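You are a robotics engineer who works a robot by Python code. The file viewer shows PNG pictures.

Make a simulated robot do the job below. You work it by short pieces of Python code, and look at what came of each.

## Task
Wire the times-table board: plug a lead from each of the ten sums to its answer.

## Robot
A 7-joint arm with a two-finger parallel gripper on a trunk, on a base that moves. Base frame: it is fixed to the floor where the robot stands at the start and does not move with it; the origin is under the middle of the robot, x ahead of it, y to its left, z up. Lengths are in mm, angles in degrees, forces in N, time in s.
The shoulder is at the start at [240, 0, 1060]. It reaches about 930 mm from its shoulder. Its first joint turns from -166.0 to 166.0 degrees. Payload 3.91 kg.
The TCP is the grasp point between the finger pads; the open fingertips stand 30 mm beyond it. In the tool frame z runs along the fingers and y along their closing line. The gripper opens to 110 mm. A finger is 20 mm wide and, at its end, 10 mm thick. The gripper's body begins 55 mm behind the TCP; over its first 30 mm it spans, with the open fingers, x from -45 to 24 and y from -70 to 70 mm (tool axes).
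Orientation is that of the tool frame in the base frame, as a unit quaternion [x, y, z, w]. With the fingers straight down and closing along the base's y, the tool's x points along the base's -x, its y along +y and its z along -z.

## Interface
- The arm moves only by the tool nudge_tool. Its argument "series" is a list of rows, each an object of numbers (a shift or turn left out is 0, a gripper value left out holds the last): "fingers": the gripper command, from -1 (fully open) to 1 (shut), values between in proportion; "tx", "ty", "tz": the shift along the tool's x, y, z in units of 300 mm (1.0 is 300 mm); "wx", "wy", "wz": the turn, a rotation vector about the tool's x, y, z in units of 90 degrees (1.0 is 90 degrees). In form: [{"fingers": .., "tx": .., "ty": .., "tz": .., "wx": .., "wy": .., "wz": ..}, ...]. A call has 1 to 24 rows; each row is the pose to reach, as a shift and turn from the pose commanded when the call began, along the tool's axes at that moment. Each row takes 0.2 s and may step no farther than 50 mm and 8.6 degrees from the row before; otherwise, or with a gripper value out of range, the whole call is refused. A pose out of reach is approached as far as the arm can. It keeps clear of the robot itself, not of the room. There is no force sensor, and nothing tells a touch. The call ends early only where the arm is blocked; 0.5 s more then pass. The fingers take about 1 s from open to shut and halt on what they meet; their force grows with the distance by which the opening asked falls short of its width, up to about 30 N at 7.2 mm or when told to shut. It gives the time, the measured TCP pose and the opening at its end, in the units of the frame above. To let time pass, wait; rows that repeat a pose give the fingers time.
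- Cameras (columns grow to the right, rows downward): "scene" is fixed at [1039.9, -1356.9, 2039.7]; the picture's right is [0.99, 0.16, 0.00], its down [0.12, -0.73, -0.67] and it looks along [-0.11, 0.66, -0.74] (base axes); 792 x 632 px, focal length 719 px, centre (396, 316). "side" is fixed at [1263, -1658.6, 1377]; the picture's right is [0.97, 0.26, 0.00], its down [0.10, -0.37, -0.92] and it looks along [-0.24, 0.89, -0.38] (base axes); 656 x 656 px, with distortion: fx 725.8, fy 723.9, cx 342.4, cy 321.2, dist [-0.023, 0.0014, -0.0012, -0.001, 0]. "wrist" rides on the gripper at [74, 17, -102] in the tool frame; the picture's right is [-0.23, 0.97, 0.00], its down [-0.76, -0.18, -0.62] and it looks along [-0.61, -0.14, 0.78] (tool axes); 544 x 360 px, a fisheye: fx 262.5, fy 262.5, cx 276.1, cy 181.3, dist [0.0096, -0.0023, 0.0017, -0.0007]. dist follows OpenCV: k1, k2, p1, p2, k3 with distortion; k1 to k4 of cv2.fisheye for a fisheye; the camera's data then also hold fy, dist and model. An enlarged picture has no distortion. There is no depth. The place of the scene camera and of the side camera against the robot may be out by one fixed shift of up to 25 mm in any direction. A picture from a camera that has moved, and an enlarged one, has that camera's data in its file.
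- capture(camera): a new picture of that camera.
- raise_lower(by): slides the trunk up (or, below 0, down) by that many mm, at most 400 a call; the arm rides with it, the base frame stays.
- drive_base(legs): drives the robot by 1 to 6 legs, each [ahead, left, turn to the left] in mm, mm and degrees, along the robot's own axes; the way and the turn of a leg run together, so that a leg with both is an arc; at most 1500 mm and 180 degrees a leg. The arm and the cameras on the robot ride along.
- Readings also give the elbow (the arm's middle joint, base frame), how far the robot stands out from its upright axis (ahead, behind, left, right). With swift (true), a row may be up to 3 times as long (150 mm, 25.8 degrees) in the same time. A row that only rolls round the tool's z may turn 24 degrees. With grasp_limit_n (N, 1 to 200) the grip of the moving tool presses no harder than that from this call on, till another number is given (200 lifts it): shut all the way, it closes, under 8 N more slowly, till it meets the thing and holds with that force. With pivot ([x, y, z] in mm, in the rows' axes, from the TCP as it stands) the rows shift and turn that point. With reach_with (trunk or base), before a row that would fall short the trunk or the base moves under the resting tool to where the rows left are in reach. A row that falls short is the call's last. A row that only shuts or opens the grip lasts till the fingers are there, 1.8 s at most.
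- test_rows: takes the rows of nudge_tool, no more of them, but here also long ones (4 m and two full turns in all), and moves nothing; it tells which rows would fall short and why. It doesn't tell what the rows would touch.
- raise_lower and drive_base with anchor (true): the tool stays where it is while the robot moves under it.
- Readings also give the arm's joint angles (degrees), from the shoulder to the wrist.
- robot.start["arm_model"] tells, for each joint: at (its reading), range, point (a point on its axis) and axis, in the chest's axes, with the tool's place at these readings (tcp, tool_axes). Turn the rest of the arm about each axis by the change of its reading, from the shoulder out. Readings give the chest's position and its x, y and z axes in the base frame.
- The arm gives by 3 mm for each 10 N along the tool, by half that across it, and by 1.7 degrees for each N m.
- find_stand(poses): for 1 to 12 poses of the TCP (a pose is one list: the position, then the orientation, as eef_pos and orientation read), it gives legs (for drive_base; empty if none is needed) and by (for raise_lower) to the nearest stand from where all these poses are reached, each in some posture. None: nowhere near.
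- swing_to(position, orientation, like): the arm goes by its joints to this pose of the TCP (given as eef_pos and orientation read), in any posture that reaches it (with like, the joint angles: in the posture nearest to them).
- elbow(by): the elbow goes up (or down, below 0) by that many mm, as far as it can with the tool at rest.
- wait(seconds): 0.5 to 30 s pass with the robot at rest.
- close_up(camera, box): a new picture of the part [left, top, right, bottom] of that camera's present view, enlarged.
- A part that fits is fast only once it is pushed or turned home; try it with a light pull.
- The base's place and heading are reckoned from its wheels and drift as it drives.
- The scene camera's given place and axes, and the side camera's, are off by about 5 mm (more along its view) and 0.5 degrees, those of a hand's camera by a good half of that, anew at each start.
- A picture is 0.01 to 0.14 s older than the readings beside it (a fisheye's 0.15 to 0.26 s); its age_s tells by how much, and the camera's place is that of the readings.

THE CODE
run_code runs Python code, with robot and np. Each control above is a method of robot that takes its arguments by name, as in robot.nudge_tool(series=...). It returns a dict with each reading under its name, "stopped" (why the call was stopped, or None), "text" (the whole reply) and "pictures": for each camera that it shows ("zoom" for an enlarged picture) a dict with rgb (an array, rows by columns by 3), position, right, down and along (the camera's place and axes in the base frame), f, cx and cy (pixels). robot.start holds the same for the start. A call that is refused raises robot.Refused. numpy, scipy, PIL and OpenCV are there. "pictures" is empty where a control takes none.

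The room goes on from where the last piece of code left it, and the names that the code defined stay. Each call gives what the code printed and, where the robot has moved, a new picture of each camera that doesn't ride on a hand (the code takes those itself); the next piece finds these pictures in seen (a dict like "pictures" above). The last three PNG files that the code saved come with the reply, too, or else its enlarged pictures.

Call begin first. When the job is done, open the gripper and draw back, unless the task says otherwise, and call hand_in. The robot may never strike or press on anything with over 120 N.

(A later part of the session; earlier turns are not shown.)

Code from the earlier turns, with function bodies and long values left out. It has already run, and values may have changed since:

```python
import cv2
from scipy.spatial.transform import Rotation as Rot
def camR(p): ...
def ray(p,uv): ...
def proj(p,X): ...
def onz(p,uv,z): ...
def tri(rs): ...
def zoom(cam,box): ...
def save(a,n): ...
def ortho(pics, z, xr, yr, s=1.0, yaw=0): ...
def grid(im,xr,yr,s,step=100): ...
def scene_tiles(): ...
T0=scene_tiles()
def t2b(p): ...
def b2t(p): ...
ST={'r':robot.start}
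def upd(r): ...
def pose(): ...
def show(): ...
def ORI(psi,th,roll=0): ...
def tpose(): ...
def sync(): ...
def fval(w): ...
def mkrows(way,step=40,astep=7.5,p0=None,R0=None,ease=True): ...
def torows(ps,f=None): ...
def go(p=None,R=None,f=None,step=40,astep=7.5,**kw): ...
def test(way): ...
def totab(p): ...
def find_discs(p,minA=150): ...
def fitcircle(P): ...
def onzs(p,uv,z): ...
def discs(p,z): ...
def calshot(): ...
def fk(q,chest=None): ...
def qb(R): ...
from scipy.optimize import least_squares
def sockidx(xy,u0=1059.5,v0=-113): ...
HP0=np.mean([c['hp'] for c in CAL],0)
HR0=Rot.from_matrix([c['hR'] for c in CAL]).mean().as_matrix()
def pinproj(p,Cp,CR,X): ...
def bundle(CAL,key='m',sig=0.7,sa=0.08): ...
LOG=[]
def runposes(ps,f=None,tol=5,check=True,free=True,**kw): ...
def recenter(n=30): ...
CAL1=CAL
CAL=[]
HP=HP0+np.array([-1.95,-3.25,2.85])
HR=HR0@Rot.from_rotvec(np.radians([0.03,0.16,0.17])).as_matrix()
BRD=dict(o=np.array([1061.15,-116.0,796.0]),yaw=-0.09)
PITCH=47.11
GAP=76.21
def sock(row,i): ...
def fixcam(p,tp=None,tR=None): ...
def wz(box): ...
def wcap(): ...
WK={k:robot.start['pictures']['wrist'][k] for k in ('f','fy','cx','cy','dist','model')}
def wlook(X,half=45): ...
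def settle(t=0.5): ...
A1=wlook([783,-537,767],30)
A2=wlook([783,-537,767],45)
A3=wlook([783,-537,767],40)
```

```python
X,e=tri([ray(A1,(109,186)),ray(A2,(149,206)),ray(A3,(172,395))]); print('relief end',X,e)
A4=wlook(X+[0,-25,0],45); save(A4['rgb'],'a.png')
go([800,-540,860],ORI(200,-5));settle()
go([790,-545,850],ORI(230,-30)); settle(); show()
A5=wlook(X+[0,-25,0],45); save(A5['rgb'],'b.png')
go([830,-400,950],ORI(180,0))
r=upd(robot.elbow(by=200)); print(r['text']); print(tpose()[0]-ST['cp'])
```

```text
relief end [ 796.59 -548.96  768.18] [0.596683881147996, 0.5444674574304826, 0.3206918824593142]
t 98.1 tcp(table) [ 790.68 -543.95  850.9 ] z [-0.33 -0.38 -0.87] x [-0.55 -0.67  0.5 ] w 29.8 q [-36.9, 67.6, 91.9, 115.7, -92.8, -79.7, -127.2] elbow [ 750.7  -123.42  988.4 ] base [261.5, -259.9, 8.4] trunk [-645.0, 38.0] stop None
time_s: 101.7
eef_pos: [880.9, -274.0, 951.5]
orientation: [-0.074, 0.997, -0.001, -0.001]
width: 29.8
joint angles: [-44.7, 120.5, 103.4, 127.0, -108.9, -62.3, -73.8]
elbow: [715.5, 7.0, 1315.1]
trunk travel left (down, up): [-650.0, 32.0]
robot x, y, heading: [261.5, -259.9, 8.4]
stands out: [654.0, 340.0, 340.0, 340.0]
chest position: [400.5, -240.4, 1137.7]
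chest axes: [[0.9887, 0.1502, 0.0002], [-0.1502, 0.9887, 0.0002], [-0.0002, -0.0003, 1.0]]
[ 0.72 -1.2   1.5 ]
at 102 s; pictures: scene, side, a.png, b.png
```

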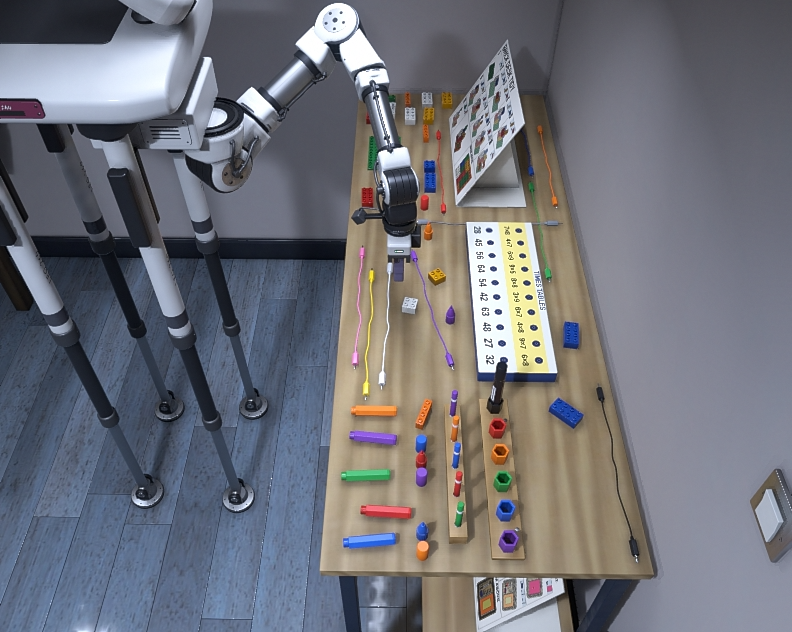

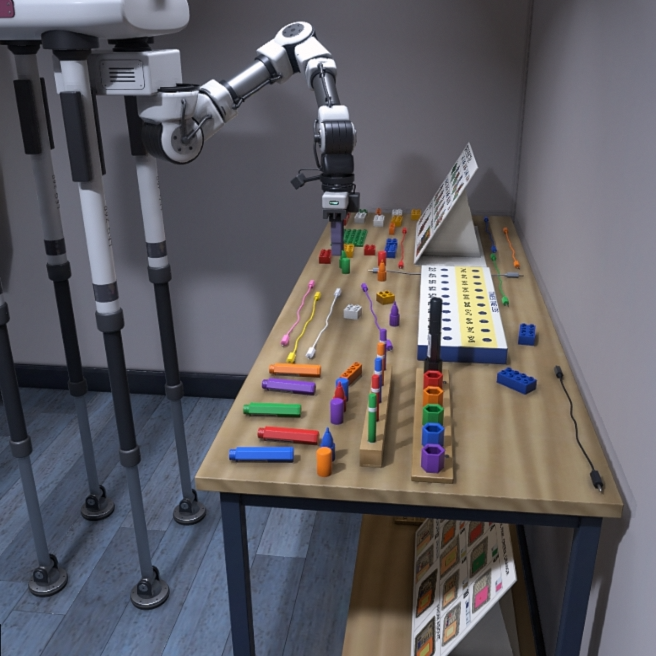

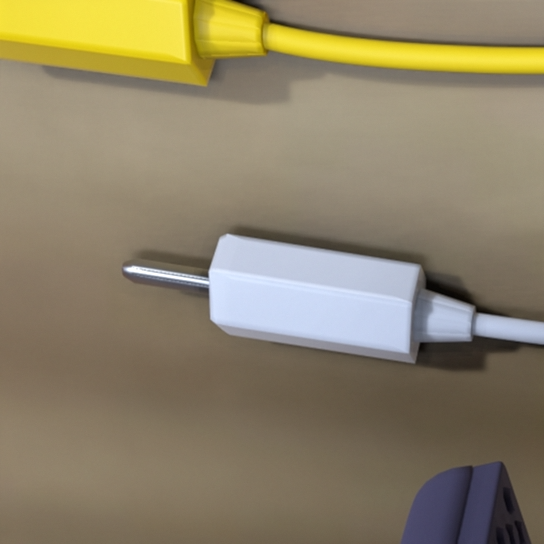

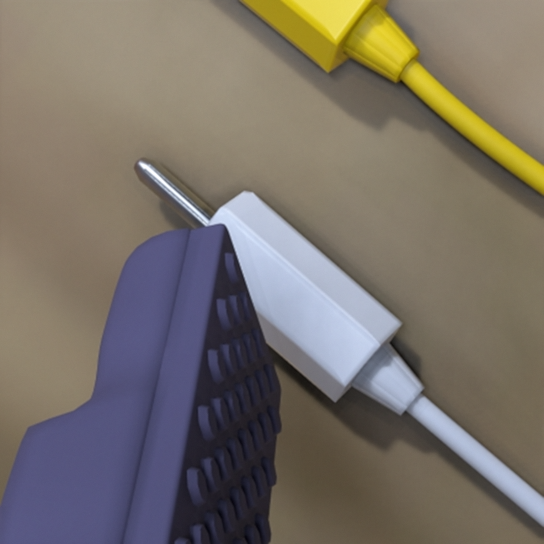

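```python
print('tip',tri([ray(A4,(122,269)),ray(A5,(137,160))]))
print('relief',tri([ray(A4,(475,323)),ray(A5,(415,403)),ray(A2,(149,206)),ray(A1,(109,186))]))
print('top rear corners',tri([ray(A4,(411,302)),ray(A2,(160,127)),ray(A1,(120,87)),ray(A3,(100,372))]), tri([ray(A4,(409,351)),ray(A2,(98,138)),ray(A1,(45,103))]))
for uv in [(122,269),(475,323),(210,281),(421,314)]: print(onz(A4,uv,768))
print(onz(A2,(195,135),768),onz(A2,(83,152),768))
def survey(p,psi=180,th=-30):
    go(p,ORI(psi,th)); settle()
    return wz([121,0,431,310])
SV=[]
for p in ([800,-520,950],[800,-320,950],[800,-120,950],[950,-120,950],[950,-320,950],[950,-500,980]):
    try:
        SV.append(survey(p,180,-12)); print(ST['r']['joint angles'],b2t(ST['r']['elbow']),ST['e'])
    except RuntimeError as e: print(e); break
```

```text
tip (array([ 795.6 , -599.57,  766.12]), [0.3768568889689017, 0.3768568889691701])
relief (array([ 797.03, -549.31,  766.41]), [0.4520767772238292, 0.3777673410423961, 0.6972028687836441, 0.37385125334527747])
top rear corners (array([ 792.84, -556.78,  774.12]), [0.11484072541085048, 0.6362428676058013, 0.4772146110697853, 0.325494372159792]) (array([ 800.78, -557.7 ,  771.14]), [0.16405347429694733, 0.32169134466356136, 0.33475408201222695])
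[ 795.18 -598.51  768.  ]
[ 796.62 -548.69  768.  ]
[ 795.32 -586.25  768.  ]
[ 796.29 -556.43  768.  ]
[ 788.97 -556.49  768.  ] [ 803.17 -557.33  768.  ]
[-26.5, 106.2, 97.8, 115.9, -113.6, -77.1, -84.2] [ 787.91 -170.13 1230.3 ] [-0.   -0.87  0.2 ]
[-59.5, 107.0, 96.3, 127.6, -110.9, -79.9, -63.5] [ 665.15  -17.31 1238.5 ] [-0.2   0.78 -0.7 ]
[-83.9, 106.5, 97.1, 119.9, -107.8, -86.1, -32.6] [ 534.07   48.09 1233.5 ] [0.51 1.07 1.  ]
[-61.9, 102.7, 100.7, 89.5, -108.1, -90.8, -24.9] [ 656.28   -2.23 1207.3 ] [-0.12 -0.12  0.4 ]
[-44.5, 102.8, 99.1, 96.1, -111.2, -87.9, -48.6] [ 738.88  -75.34 1206.4 ] [ 1.37 -1.25 -0.4 ]
[-21.9, 103.0, 97.5, 86.7, -114.3, -89.1, -62.5] [ 799.35 -195.7  1211.9 ] [-0.41 -0.25 -0.1 ]
at 113 s; pictures: scene, side, 203_zoom.png, 207_zoom.png, 211_zoom.png
```

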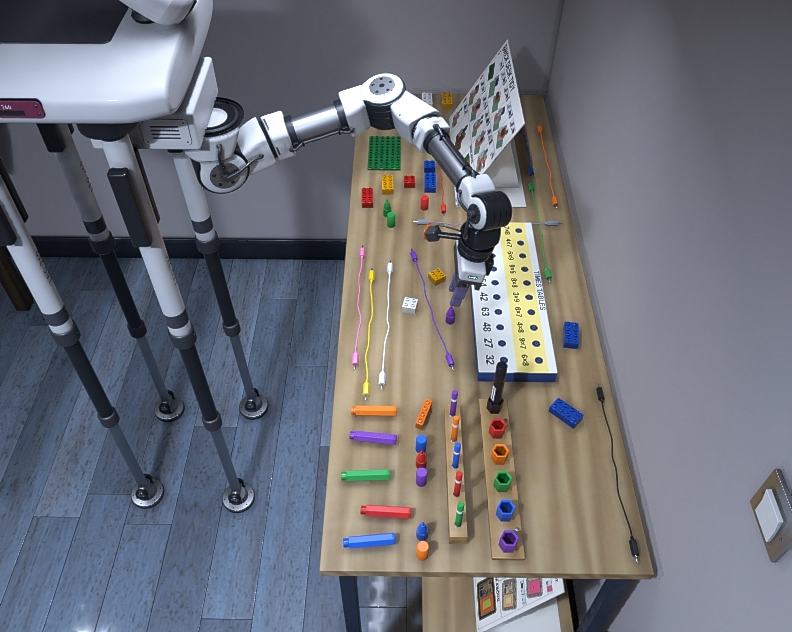

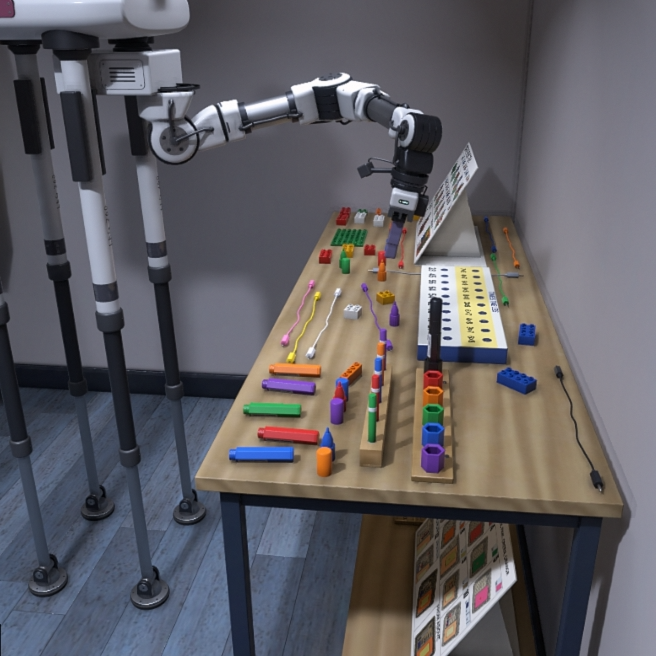

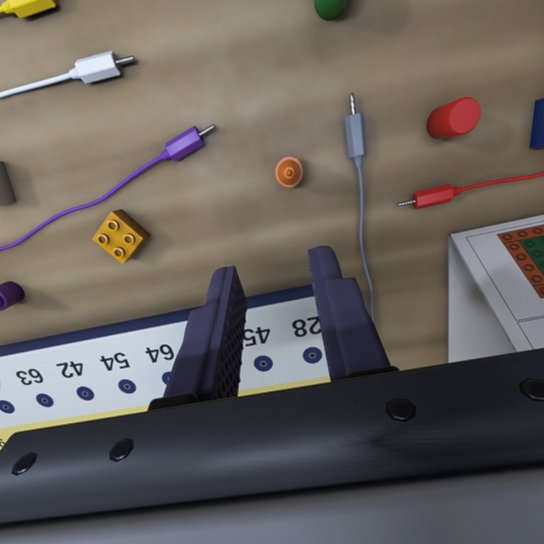

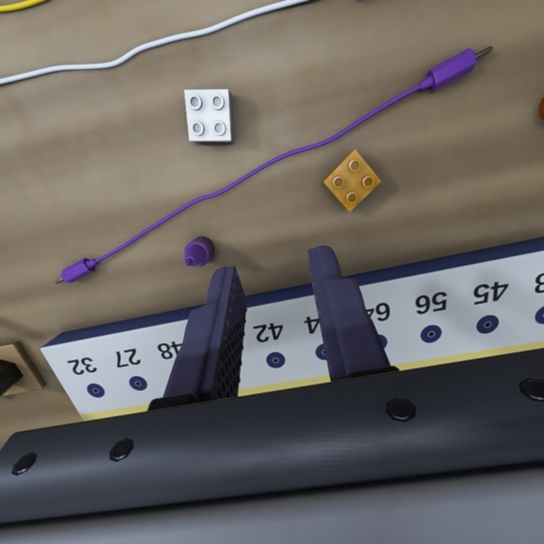

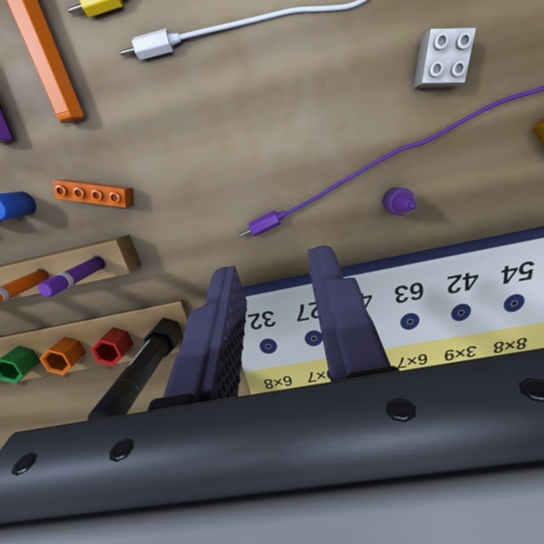

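```python
ZP=766.5
KP={'greyN':onz(SV[3],(352,93),ZP),'redR':onz(SV[3],(398,204),ZP),'purpL':onz(SV[3],(215,127),ZP),'whiteL':onz(SV[3],(136,59),ZP),'whiteR':onz(SV[5],(120,53),ZP),'yelR':onz(SV[5],(68,10),ZP),'purpR':onz(SV[5],(239,235),ZP)}
for k,v in KP.items(): print(k,v)
go([800,-300,1050],ORI(180,0))
FZ={}
for cam,boxes in (('scene',[[455,215,565,300],[460,295,570,385]]),('side',[[415,255,515,355]])):
    FZ[cam]=[totab(zoom(cam,b)) for b in boxes]
    for p in FZ[cam]:
        p['ds']=[]
        for d in find_discs(p,80):
            P=onzs(p,d['pts'],796)[:,:2]; c,r,sd=fitcircle(P)
            if 7<r<12: p['ds'].append(dict(xy=c,uv=proj(p,[c[0],c[1],796])[0]))
        print(cam,len(p['ds']),[np.round(d['xy'],1).tolist() for d in p['ds']])
a=totab(zoom('scene',[340,320,470,410])); b=totab(zoom('scene',[370,195,470,275])); c=totab(zoom('side',[275,265,405,375]))
save(a['rgb'],'a.png');save(b['rgb'],'b.png');save(c['rgb'],'c.png')
```

```text
greyN [867.09 -50.81 766.5 ]
redR [951.4  -22.98 766.5 ]
purpL [ 864.48 -155.31  766.5 ]
whiteL [ 811.43 -198.5   766.5 ]
whiteR [ 795.86 -598.88  766.5 ]
yelR [ 762.78 -626.81  766.5 ]
purpR [ 951.74 -544.45  766.5 ]
scene 12 [[1129.1, -313.1], [1052.0, -313.0], [1129.0, -265.4], [1051.9, -265.3], [1128.9, -217.4], [1051.7, -217.3], [1128.8, -169.6], [1051.6, -169.5], [1128.6, -121.7], [1051.5, -121.5], [1128.5, -73.8], [1051.4, -73.6]]
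scene 7 [[1129.4, -504.7], [1129.3, -456.9], [1052.3, -456.8], [1129.2, -409.0], [1052.1, -409.0], [1129.1, -361.3], [1052.0, -361.2]]
side 20 [[1138.0, -497.9], [1060.4, -498.4], [1138.1, -449.9], [1060.5, -450.4], [1138.2, -401.9], [1060.5, -402.4], [1138.2, -354.0], [1060.6, -354.6], [1138.3, -305.9], [1060.7, -306.5], [1138.3, -258.0], [1060.7, -258.6], [1138.4, -209.9], [1060.8, -210.5], [1138.5, -162.0], [1060.8, -162.7], [1138.5, -114.0], [1060.9, -114.7], [1138.6, -66.1], [1061.0, -66.8]]
at 115 s; pictures: scene, side, a.png, b.png, c.png
```

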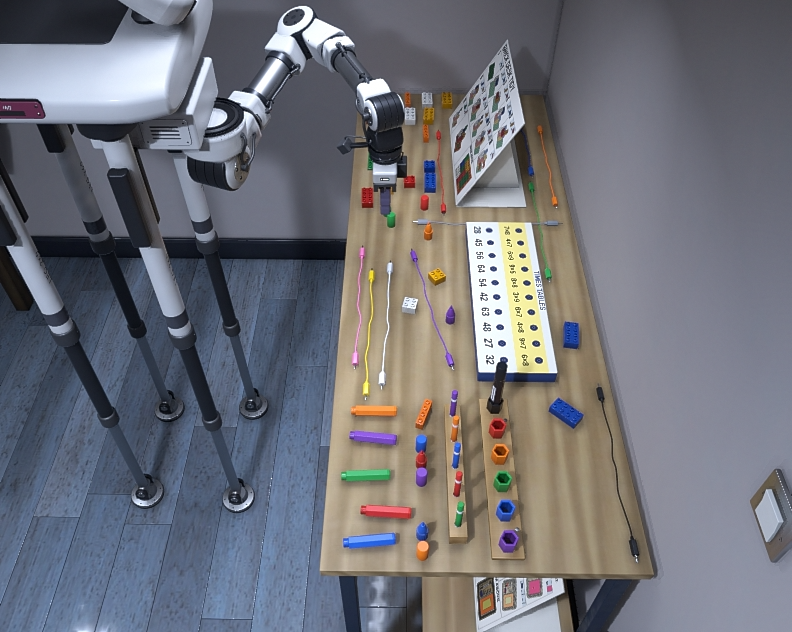

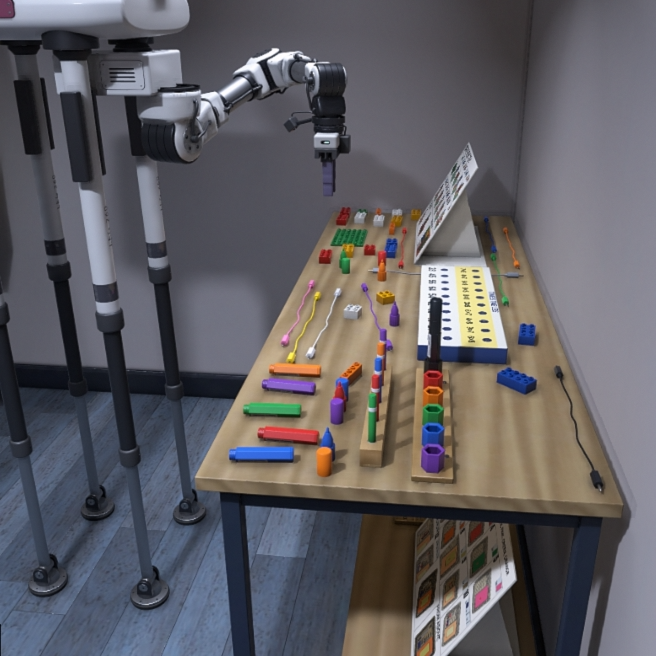

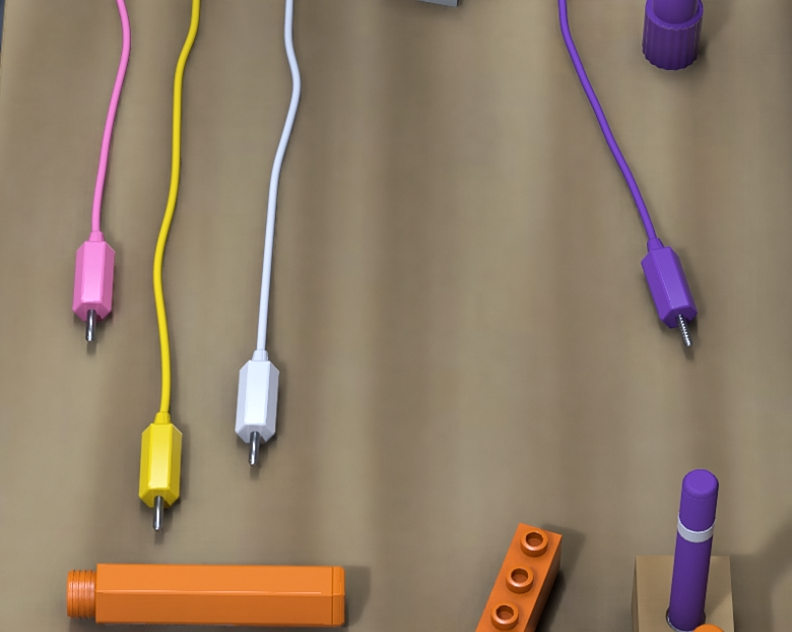

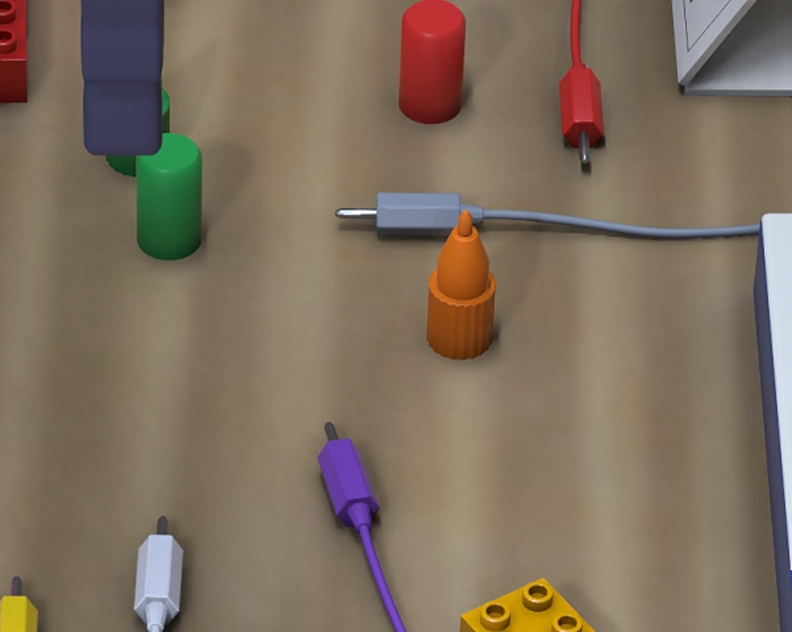

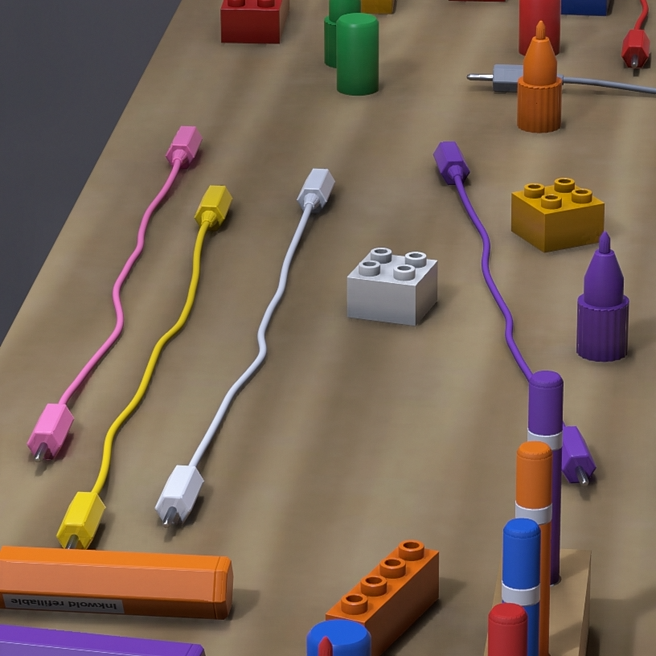

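```python
OBS={'scene':[(a,(253,463),KP['whiteR']),(a,(158,529),KP['yelR']),(a,(689,346),KP['purpR']),(b,(336,213),KP['greyN']),(b,(585,163),KP['redR']),(b,(329,423),KP['purpL']),(b,(163,518),KP['whiteL'])],
     'side':[(c,(467,77),KP['greyN']),(c,(169,523),KP['whiteR']),(c,(584,483),KP['purpR']),(c,(635,68),KP['redR'])]}
FIX={}
for cam,(u0,v0) in (('scene',(1051.5,-73.6)),('side',(1061,-66.5))):
    ob=[(p,uv,X,1.5) for p,uv,X in OBS[cam]]
    for p in FZ[cam]:
        for d in p['ds']:
            ob.append((p,d['uv'],sock(int(round((d['xy'][0]-u0)/77)),int(round((v0-d['xy'][1])/47.9))),0.4))
    C0=FZ[cam][0]['position']; R0=camR(FZ[cam][0]).T
    def res(x):
        R=Rot.from_rotvec(np.radians(x[3:])).as_matrix()@R0
        return np.r_[np.concatenate([(pinproj(p,C0+x[:3],R,np.array([X]))[0]-uv)/s for p,uv,X,s in ob]),x[:3]/25,x[3:]/0.7]
    s=least_squares(res,np.zeros(6)); print(cam,s.x,np.round(res(s.x)[:14],1),res(s.x)[14:-6].std())
    FIX[cam]=(C0+s.x[:3],Rot.from_rotvec(np.radians(s.x[3:])).as_matrix()@R0)
def ffix(cam,p):
    q=dict(p); C,R=FIX[cam]; q['position']=C.copy(); q['right'],q['down'],q['along']=R[:,0].copy(),R[:,1].copy(),R[:,2].copy(); return q
def fz(cam,box): return ffix(cam,zoom(cam,box))
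def flook(cam,X,half=60):
    base=ffix(cam,robot.start['pictures'][cam]); uv=proj(base,X)[0]; h,w=base['rgb'].shape[:2]; hy=half*h/w
    c=np.clip(uv,[half,hy],[w-half,h-hy])
    return fz(cam,[round(c[0]-half),round(c[1]-hy),round(c[0]+half),round(c[1]+hy)])
T0t=[ffix('scene',p) for p in T0]
xr=(660,1330);yr=(-1030,640)
MAP0=grid(ortho(T0t,ZP,xr,yr,1.0),xr,yr,1.0); save(MAP0,'map.png')
```

```text
scene [  5.18 -17.65 -17.5   -0.08  -0.11  -0.24] [ 0.  -0.5 -1.  -1.7 -0.6 -1.7  3.1 -1.   2.2 -2.3  3.8  0.1  4.2 -2.5] 0.8625952558752743
side [  2.78 -17.93 -10.35   0.01   0.22  -0.02] [ 2.6 -0.9 -0.6  0.2  0.5 -0.8  1.  -2.6  0.3 -0.2  0.   0.1  0.3 -0.1] 0.1864562303104265
at 115 s; pictures: map.png
```

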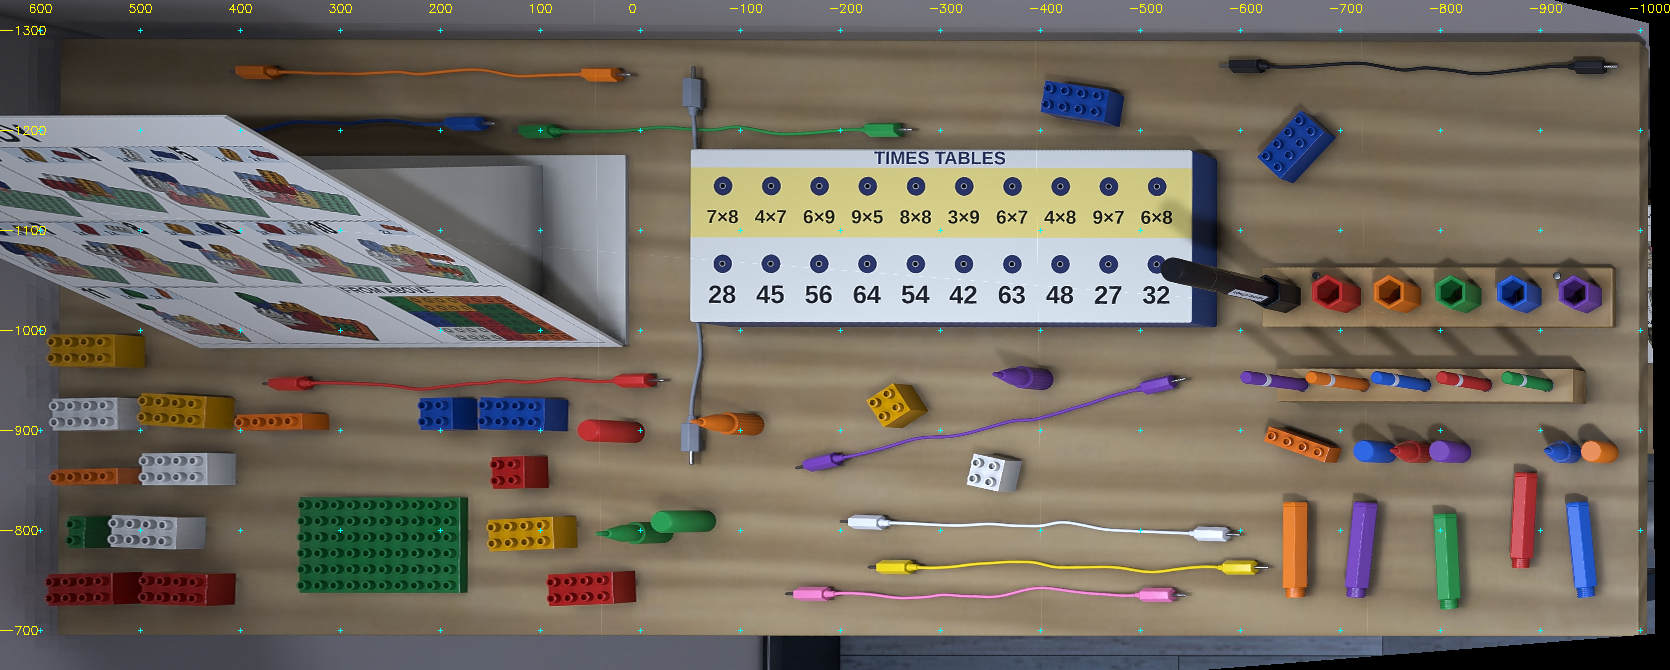

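```python
def elb(): return b2t(ST['r']['elbow'])
def upelbow(by=200):
    try: upd(robot.elbow(by=by))
    except robot.Refused as e: print('elbow',e)
def gos(p=None,R=None,f=None,step=40,astep=7.5,n=5,zmin=1130,**kw):
    """move in chunks, keeping the elbow high"""
    ps=mkrows([(ST['cp'] if p is None else p,R)],step,astep)
    for i in range(0,len(ps),n):
        runposes(ps[i:i+n],f,**kw)
        if elb()[2]<zmin: upelbow()
def az(a): return np.array([np.cos(np.radians(a)),np.sin(np.radians(a)),0])
K=np.array([0,0,1.])
def pickpose(tip,psi,al=50,zs=760.,clear=1.3,back=19+12.7):
    """TCP pose to take a lying plug whose pin tip is at tip, pin pointing to azimuth psi"""
    R=ORI(psi,-al); corner=np.array([tip[0],tip[1],zs+clear])-az(psi)*back
    return corner-R@np.array([-10,0,30.]),R
def drawpts(p,pts,col=(255,0,0),im=None,r=3):
    im=(p['rgb'] if im is None else im).copy()
    for uv in proj(p,pts):
        if np.all(np.abs(uv)<5000): cv2.circle(im,(int(round(uv[0]*16)),int(round(uv[1]*16))),r*16,col,1,cv2.LINE_AA,4)
    return im
tip=np.array([795.5,-599.3,ZP]); P,R=pickpose(tip,268.5)
gos([830,-480,930],ORI(225,-20),f=fval(26)); show()
gos(P+[0,0,50],R); show()
go(P+[0,0,20],R); settle(); show()
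A=wlook(tip-az(268.5)*25,55); save(drawpts(A,[tip,tip-az(268.5)*50.5]),'a.png')
save(flook('side',tip+[0,50,40],70)['rgb'],'b.png')
```

```text
t 117.4 tcp(table) [ 829.98 -479.24  930.3 ] z [-0.24 -0.24 -0.94] x [-0.66 -0.67  0.34] w 25.7 q [-39.4, 100.0, 98.7, 116.4, -113.8, -68.4, -115.2] elbow [ 759.02  -95.54 1196.6 ] base [261.5, -259.8, 8.4] trunk [-650.0, 32.0] stop None
t 121.2 tcp(table) [ 797.03 -551.57  837.5 ] z [-0.02 -0.77 -0.64] x [-0.01 -0.64  0.77] w 25.7 q [-33.6, 104.6, 128.9, 125.6, -156.6, -0.7, -102.0] elbow [ 769.63 -123.31 1205.2 ] base [261.5, -259.8, 8.4] trunk [-650.0, 32.0] stop None
t 122.4 tcp(table) [ 796.2  -551.04  809.  ] z [-0.02 -0.76 -0.64] x [-0.01 -0.64  0.77] w 25.7 q [-32.7, 100.4, 131.4, 123.0, -154.6, 0.1, -100.5] elbow [ 777.96 -123.04 1177.6 ] base [261.5, -259.9, 8.4] trunk [-651.0, 31.0] stop None
at 122 s; pictures: scene, side, a.png, b.png
```

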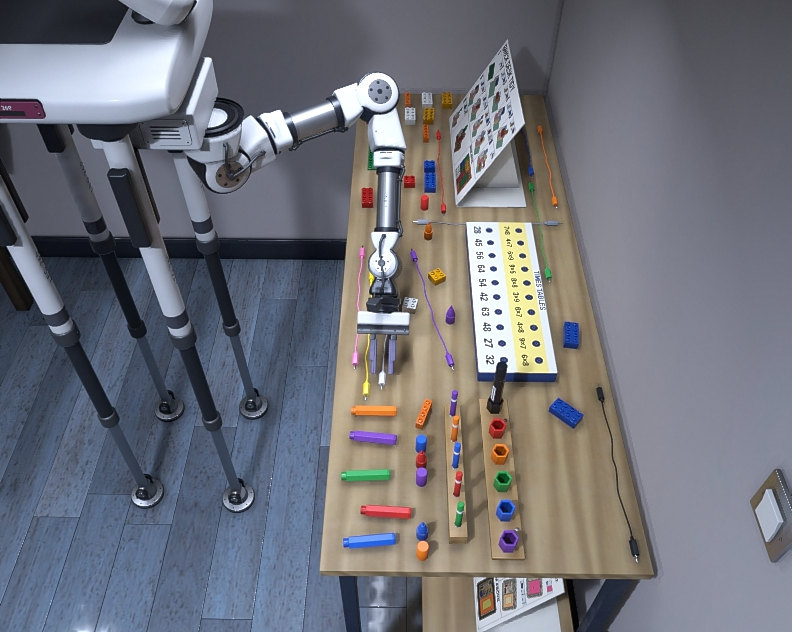

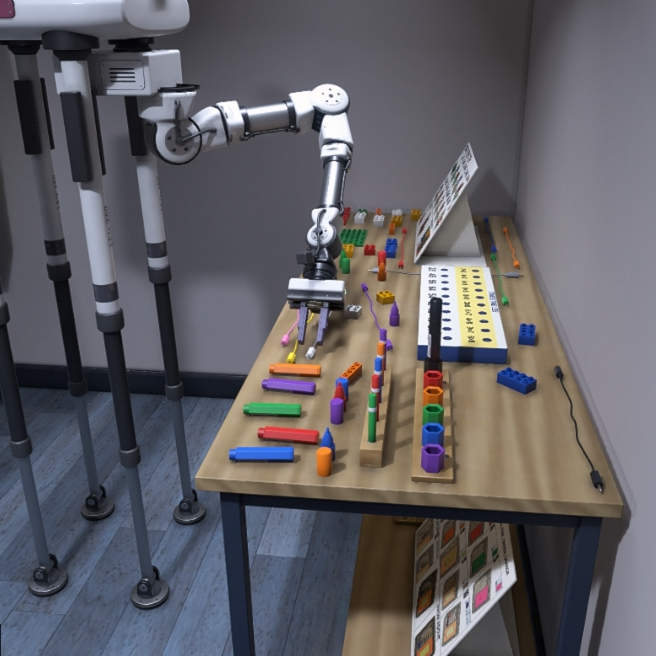

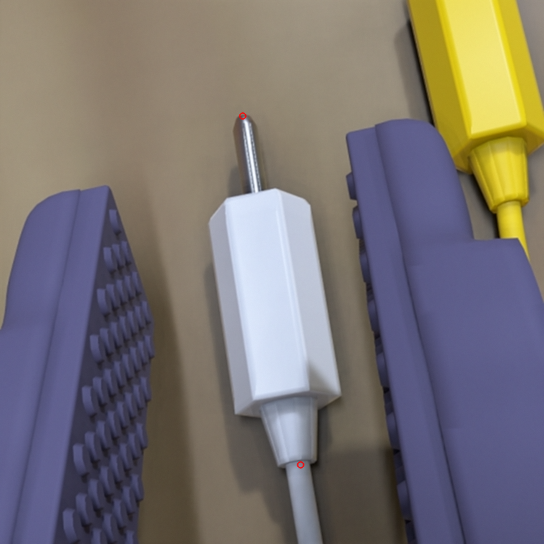

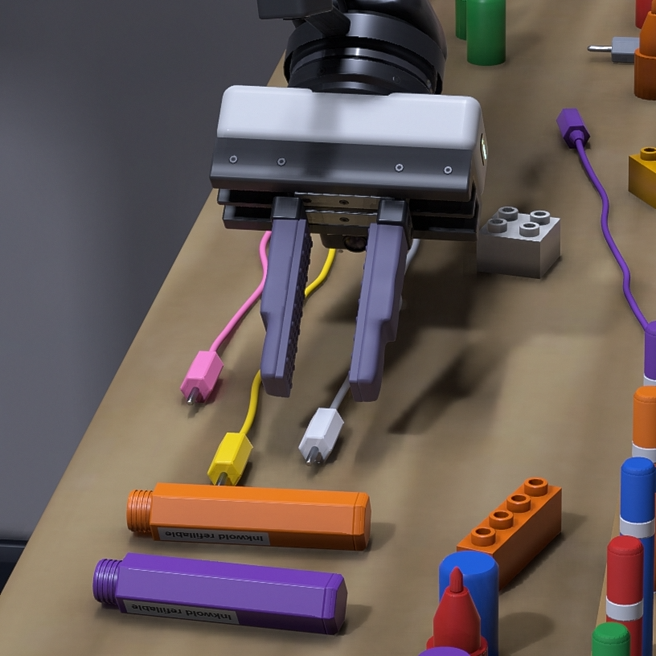

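```python
A_lying=A
print(onz(A,(243,113),ZP),onz(A,(299,464),ZP))
go(P+[0,0,4],R,step=8); go(P,R,step=4); settle(); print(ST['e'],ST['ea'])
B=wlook(tip-az(268.5)*25,55); 
def grip(f,**kw):
    ST['f']=f; r=upd(robot.nudge_tool(series=[dict(fingers=float(f))],**kw)); return r['width']
print('w',grip(1.0)); settle(); print(ST['r']['width'],tpose()[0]-ST['cp'])
C=wlook(tip-az(268.5)*25,55)
TIP_T=ST['cR'].T@(tip-ST['cp']); AX_T=ST['cR'].T@az(268.5); print(TIP_T,AX_T)
go(P+[0,0,40],R,step=10); settle(); show()
def inhand(half=55): return wlook(ST['cp']+ST['cR']@(TIP_T-AX_T*20),half)
Dp=inhand()
save(np.hstack([drawpts(B,[tip]),drawpts(C,[tip]),drawpts(Dp,[ST['cp']+ST['cR']@TIP_T])]),'a.png')
save(flook('side',tip+[0,150,40],70)['rgb'],'b.png')
```

```text
[ 795.33 -599.65  766.5 ] [ 796.96 -548.89  766.5 ]
[ 0.96 -0.61 -0.74] [0.09 0.24 0.04]
w 13.0
12.9 [ 0.74 -0.68 -0.54]
[14.36  0.   50.94] [0.64 0.   0.77]
t 127.9 tcp(table) [ 797.89 -549.88  828.2 ] z [-0.02 -0.76 -0.64] x [-0.01 -0.64  0.76] w 12.9 q [-33.3, 103.3, 129.7, 124.8, -155.3, -0.6, -102.2] elbow [ 772.67 -122.55 1198.2 ] base [261.5, -259.9, 8.4] trunk [-651.0, 31.0] stop None
at 128 s; pictures: scene, side, a.png, b.png
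```

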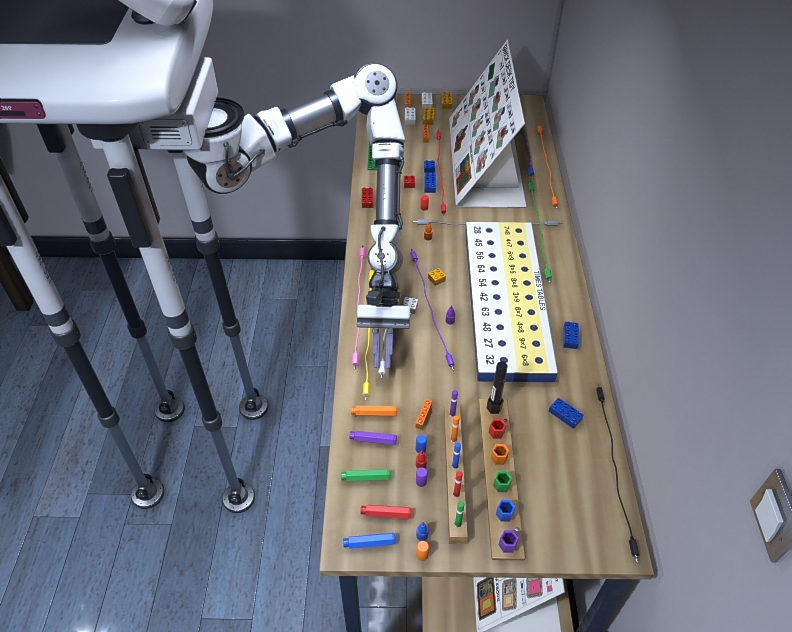

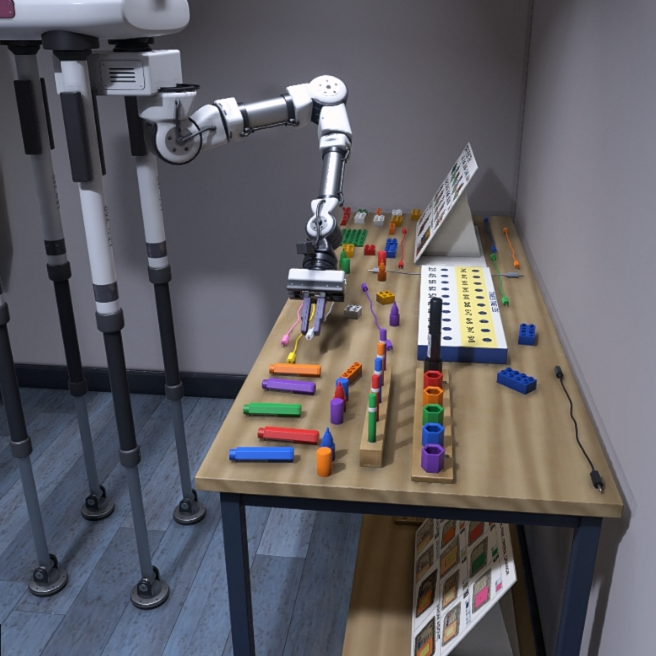

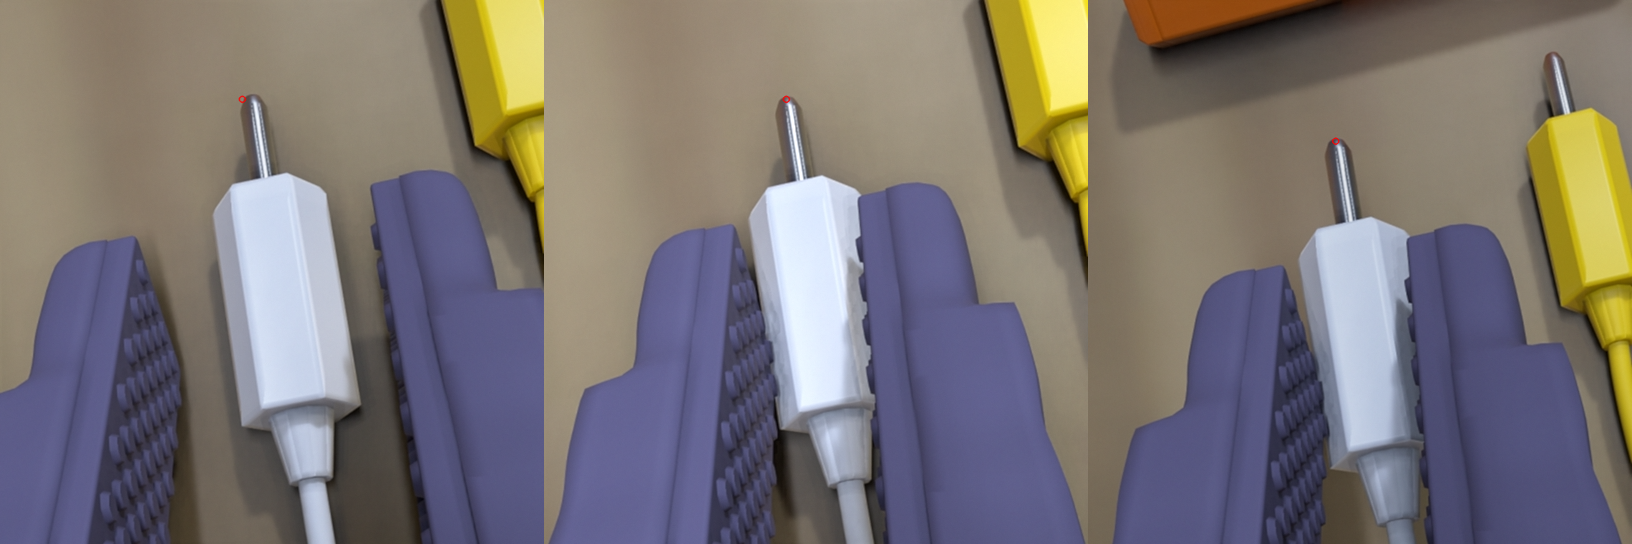

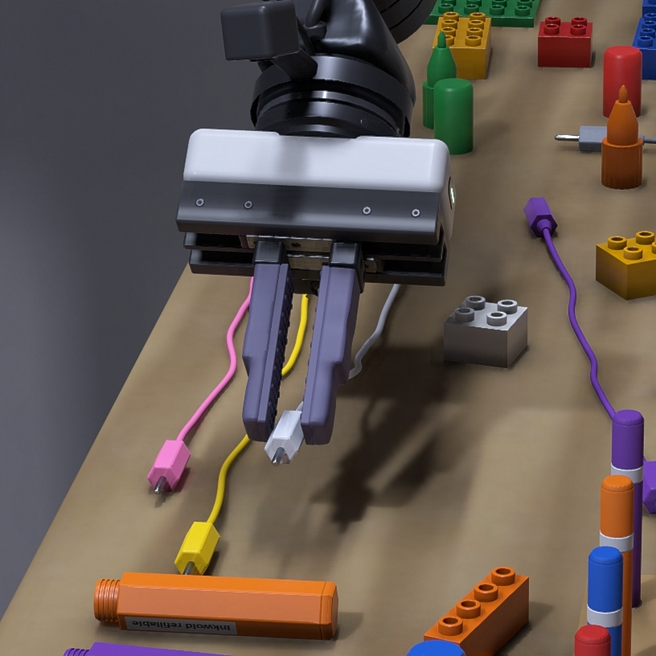

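```python
def tipnow(): return ST['cp']+ST['cR']@TIP_T
def tiprows(way,step=30,astep=6):
    ps=mkrows(way,step,astep,p0=tipnow())
    return [(p-R@TIP_T,R) for p,R in ps]
def gotip(p,R=None,step=30,astep=6,n=6,zmin=1130,**kw):
    ps=tiprows([(p,R)],step,astep)
    for i in range(0,len(ps),n):
        runposes(ps[i:i+n],**kw)
        if elb()[2]<zmin: upelbow()
gotip([800,-540,860],ORI(265,-25)); show()
gotip([805,-470,900],ORI(225,20)); show()
gotip([810,-420,920],ORI(180,40)); settle(); show()
save(flook('side',[800,-350,880],90)['rgb'],'b.png'); save(flook('scene',[800,-350,880],100)['rgb'],'a.png')
```

```text
t 129.5 tcp(table) [ 803.62 -505.43  901.6 ] z [-0.04 -0.42 -0.91] x [-0.08 -0.9   0.42] w 12.9 q [-33.1, 123.5, 119.4, 129.0, -116.8, -24.3, -155.5] elbow [ 735.17 -154.97 1320.6 ] base [261.5, -259.8, 8.4] trunk [-651.0, 31.0] stop None
t 132.4 tcp(table) [ 802.79 -472.45  952.8 ] z [ 0.24  0.25 -0.94] x [-0.66 -0.66 -0.35] w 13.0 q [-24.8, 115.5, 100.9, 129.9, -92.3, -82.9, -147.6] elbow [ 770.77 -191.43 1285.4 ] base [261.5, -259.9, 8.4] trunk [-651.0, 31.0] stop None
Traceback (most recent call last):
  File "code20", line 13, in <module>
    gotip([810,-420,920],ORI(180,40)); settle(); show()
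    ~~~~~^^^^^^^^^^^^^^^^^^^^^^^^^^^^
  File "code20", line 9, in gotip
    runposes(ps[i:i+n],**kw)
    ~~~~~~~~^^^^^^^^^^^^^^^^
  File "code11", line 9, in runposes
    if 'every row is in reach' not in t: raise RuntimeError('reach: '+t)
                                         ^^^^^^^^^^^^^^^^^^^^^^^^^^^^^^^
RuntimeError: reach: would fall short: row 1, 2, 3 (row 1: joint 4 at its end (1 is at the shoulder); short by 5.0 mm and 4.0 degrees; the last pose is in reach with the trunk moved by -200.0 mm; with reach_with the robot looks for a place from which the rows are in reach)
at 134 s; pictures: scene, side
```

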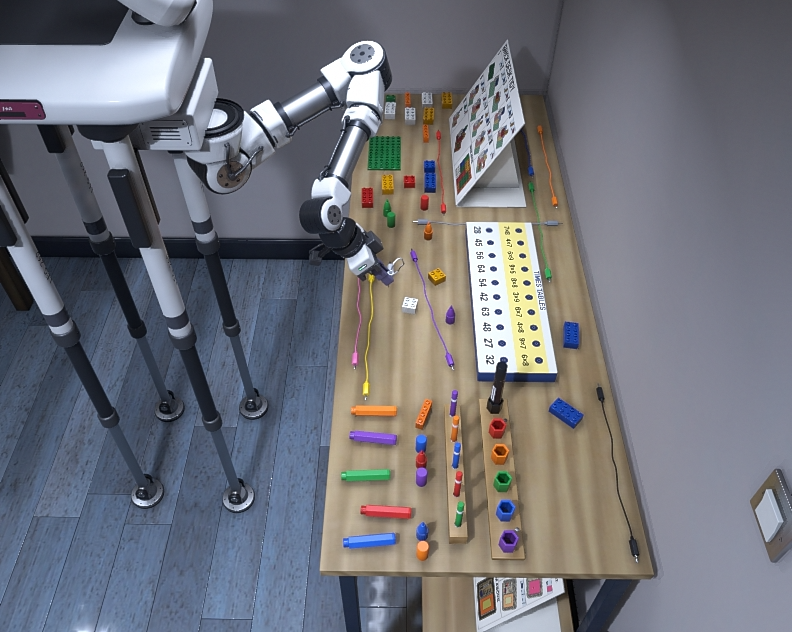

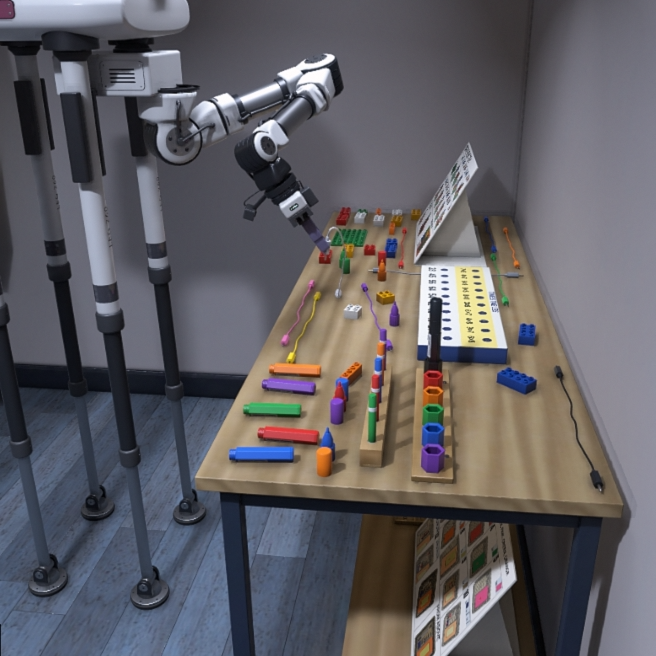

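```python
settle(); show(); print(tipnow())
save(np.hstack([flook('side',[810,-350,880],50)['rgb'][:632], flook('scene',[810,-350,880],60)['rgb']]),'a.png')
```

```text
t 134.7 tcp(table) [ 793.78 -439.35  964.4 ] z [ 0.54  0.12 -0.83] x [-0.8  -0.23 -0.55] w 12.9 q [-34.7, 108.9, 95.9, 146.0, -68.2, -90.4, -129.3] elbow [ 761.77 -132.55 1250.2 ] base [261.5, -259.9, 8.4] trunk [-651.0, 31.0] stop None
[ 808.33 -436.67  913.33]
at 135 s; pictures: scene, side, a.png
```

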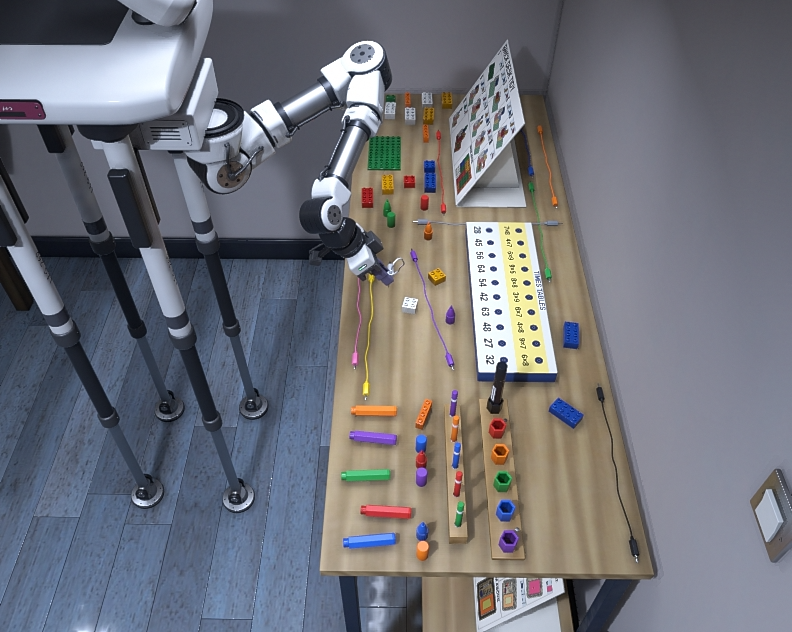

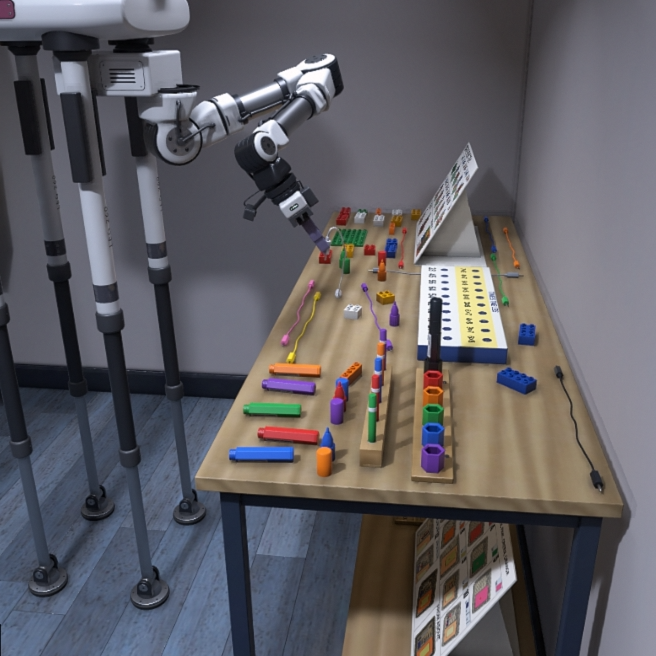

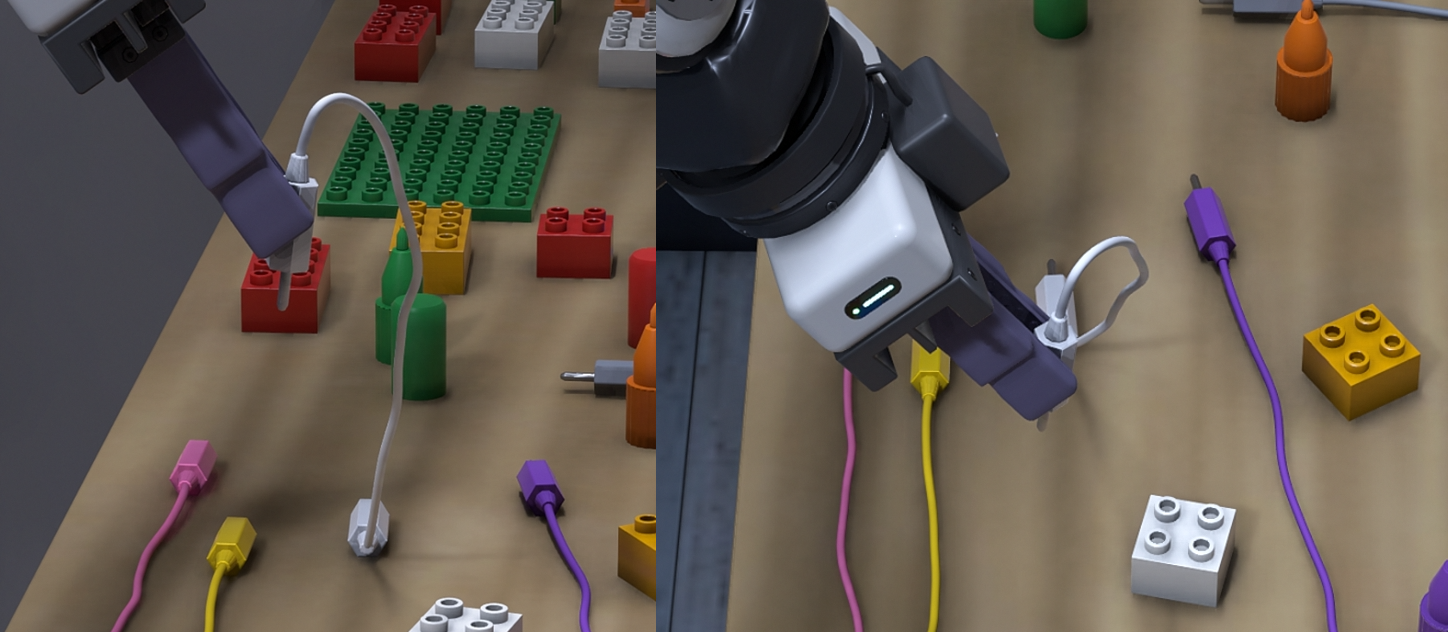

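```python
gotip([815,-370,970],ORI(190,28),step=20)
gotip([810,-310,1030],ORI(185,28),step=20)
gotip([805,-290,1100],ORI(180,28),step=15); settle(2); show()
a=flook('side',[830,-290,960],110); b=flook('scene',[830,-290,960],110)
save(np.hstack([a['rgb'][:632],b['rgb']]),'a.png')
```

```text
Traceback (most recent call last):
  File "code22", line 2, in <module>
    gotip([815,-370,970],ORI(190,28),step=20)
    ~~~~~^^^^^^^^^^^^^^^^^^^^^^^^^^^^^^^^^^^^
  File "code20", line 9, in gotip
    runposes(ps[i:i+n],**kw)
    ~~~~~~~~^^^^^^^^^^^^^^^^
  File "code11", line 9, in runposes
    if 'every row is in reach' not in t: raise RuntimeError('reach: '+t)
                                         ^^^^^^^^^^^^^^^^^^^^^^^^^^^^^^^
RuntimeError: reach: would fall short: row 3 (row 3: joint 4 at its end (1 is at the shoulder); short by 10.0 mm and 1.0 degrees; another posture of the arm reaches the last pose; with reach_with the robot looks for a place from which the rows are in reach)
at 135 s; pictures: scene, side
```

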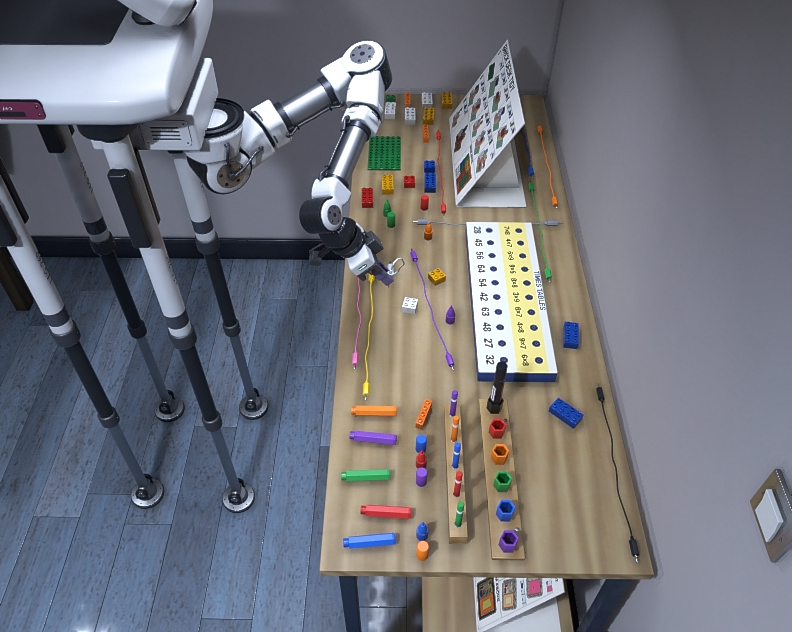

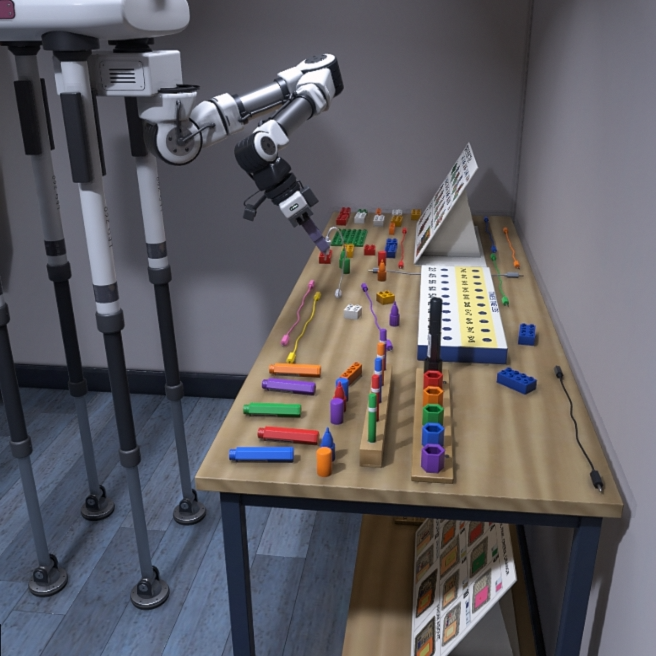

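```python
gotip([815,-390,960],ORI(190,15),step=20)
gotip([812,-320,1020],ORI(185,10),step=20)
gotip([810,-290,1110],ORI(180,10),step=15); settle(2); show()
a=flook('side',[830,-290,960],110); b=flook('scene',[830,-290,960],110)
save(np.hstack([a['rgb'][:632],b['rgb']]),'a.png')
```

```text
t 142.1 tcp(table) [ 814.9  -289.93 1161.9 ] z [ 0.17 -0.   -0.98] x [-0.98 -0.   -0.17] w 12.9 q [-69.4, 107.0, 58.5, 125.6, -113.8, -99.2, -63.3] elbow [ 607.38   11.55 1259.4 ] base [261.5, -259.9, 8.4] trunk [-651.0, 31.0] stop None
at 142 s; pictures: scene, side, a.png
```

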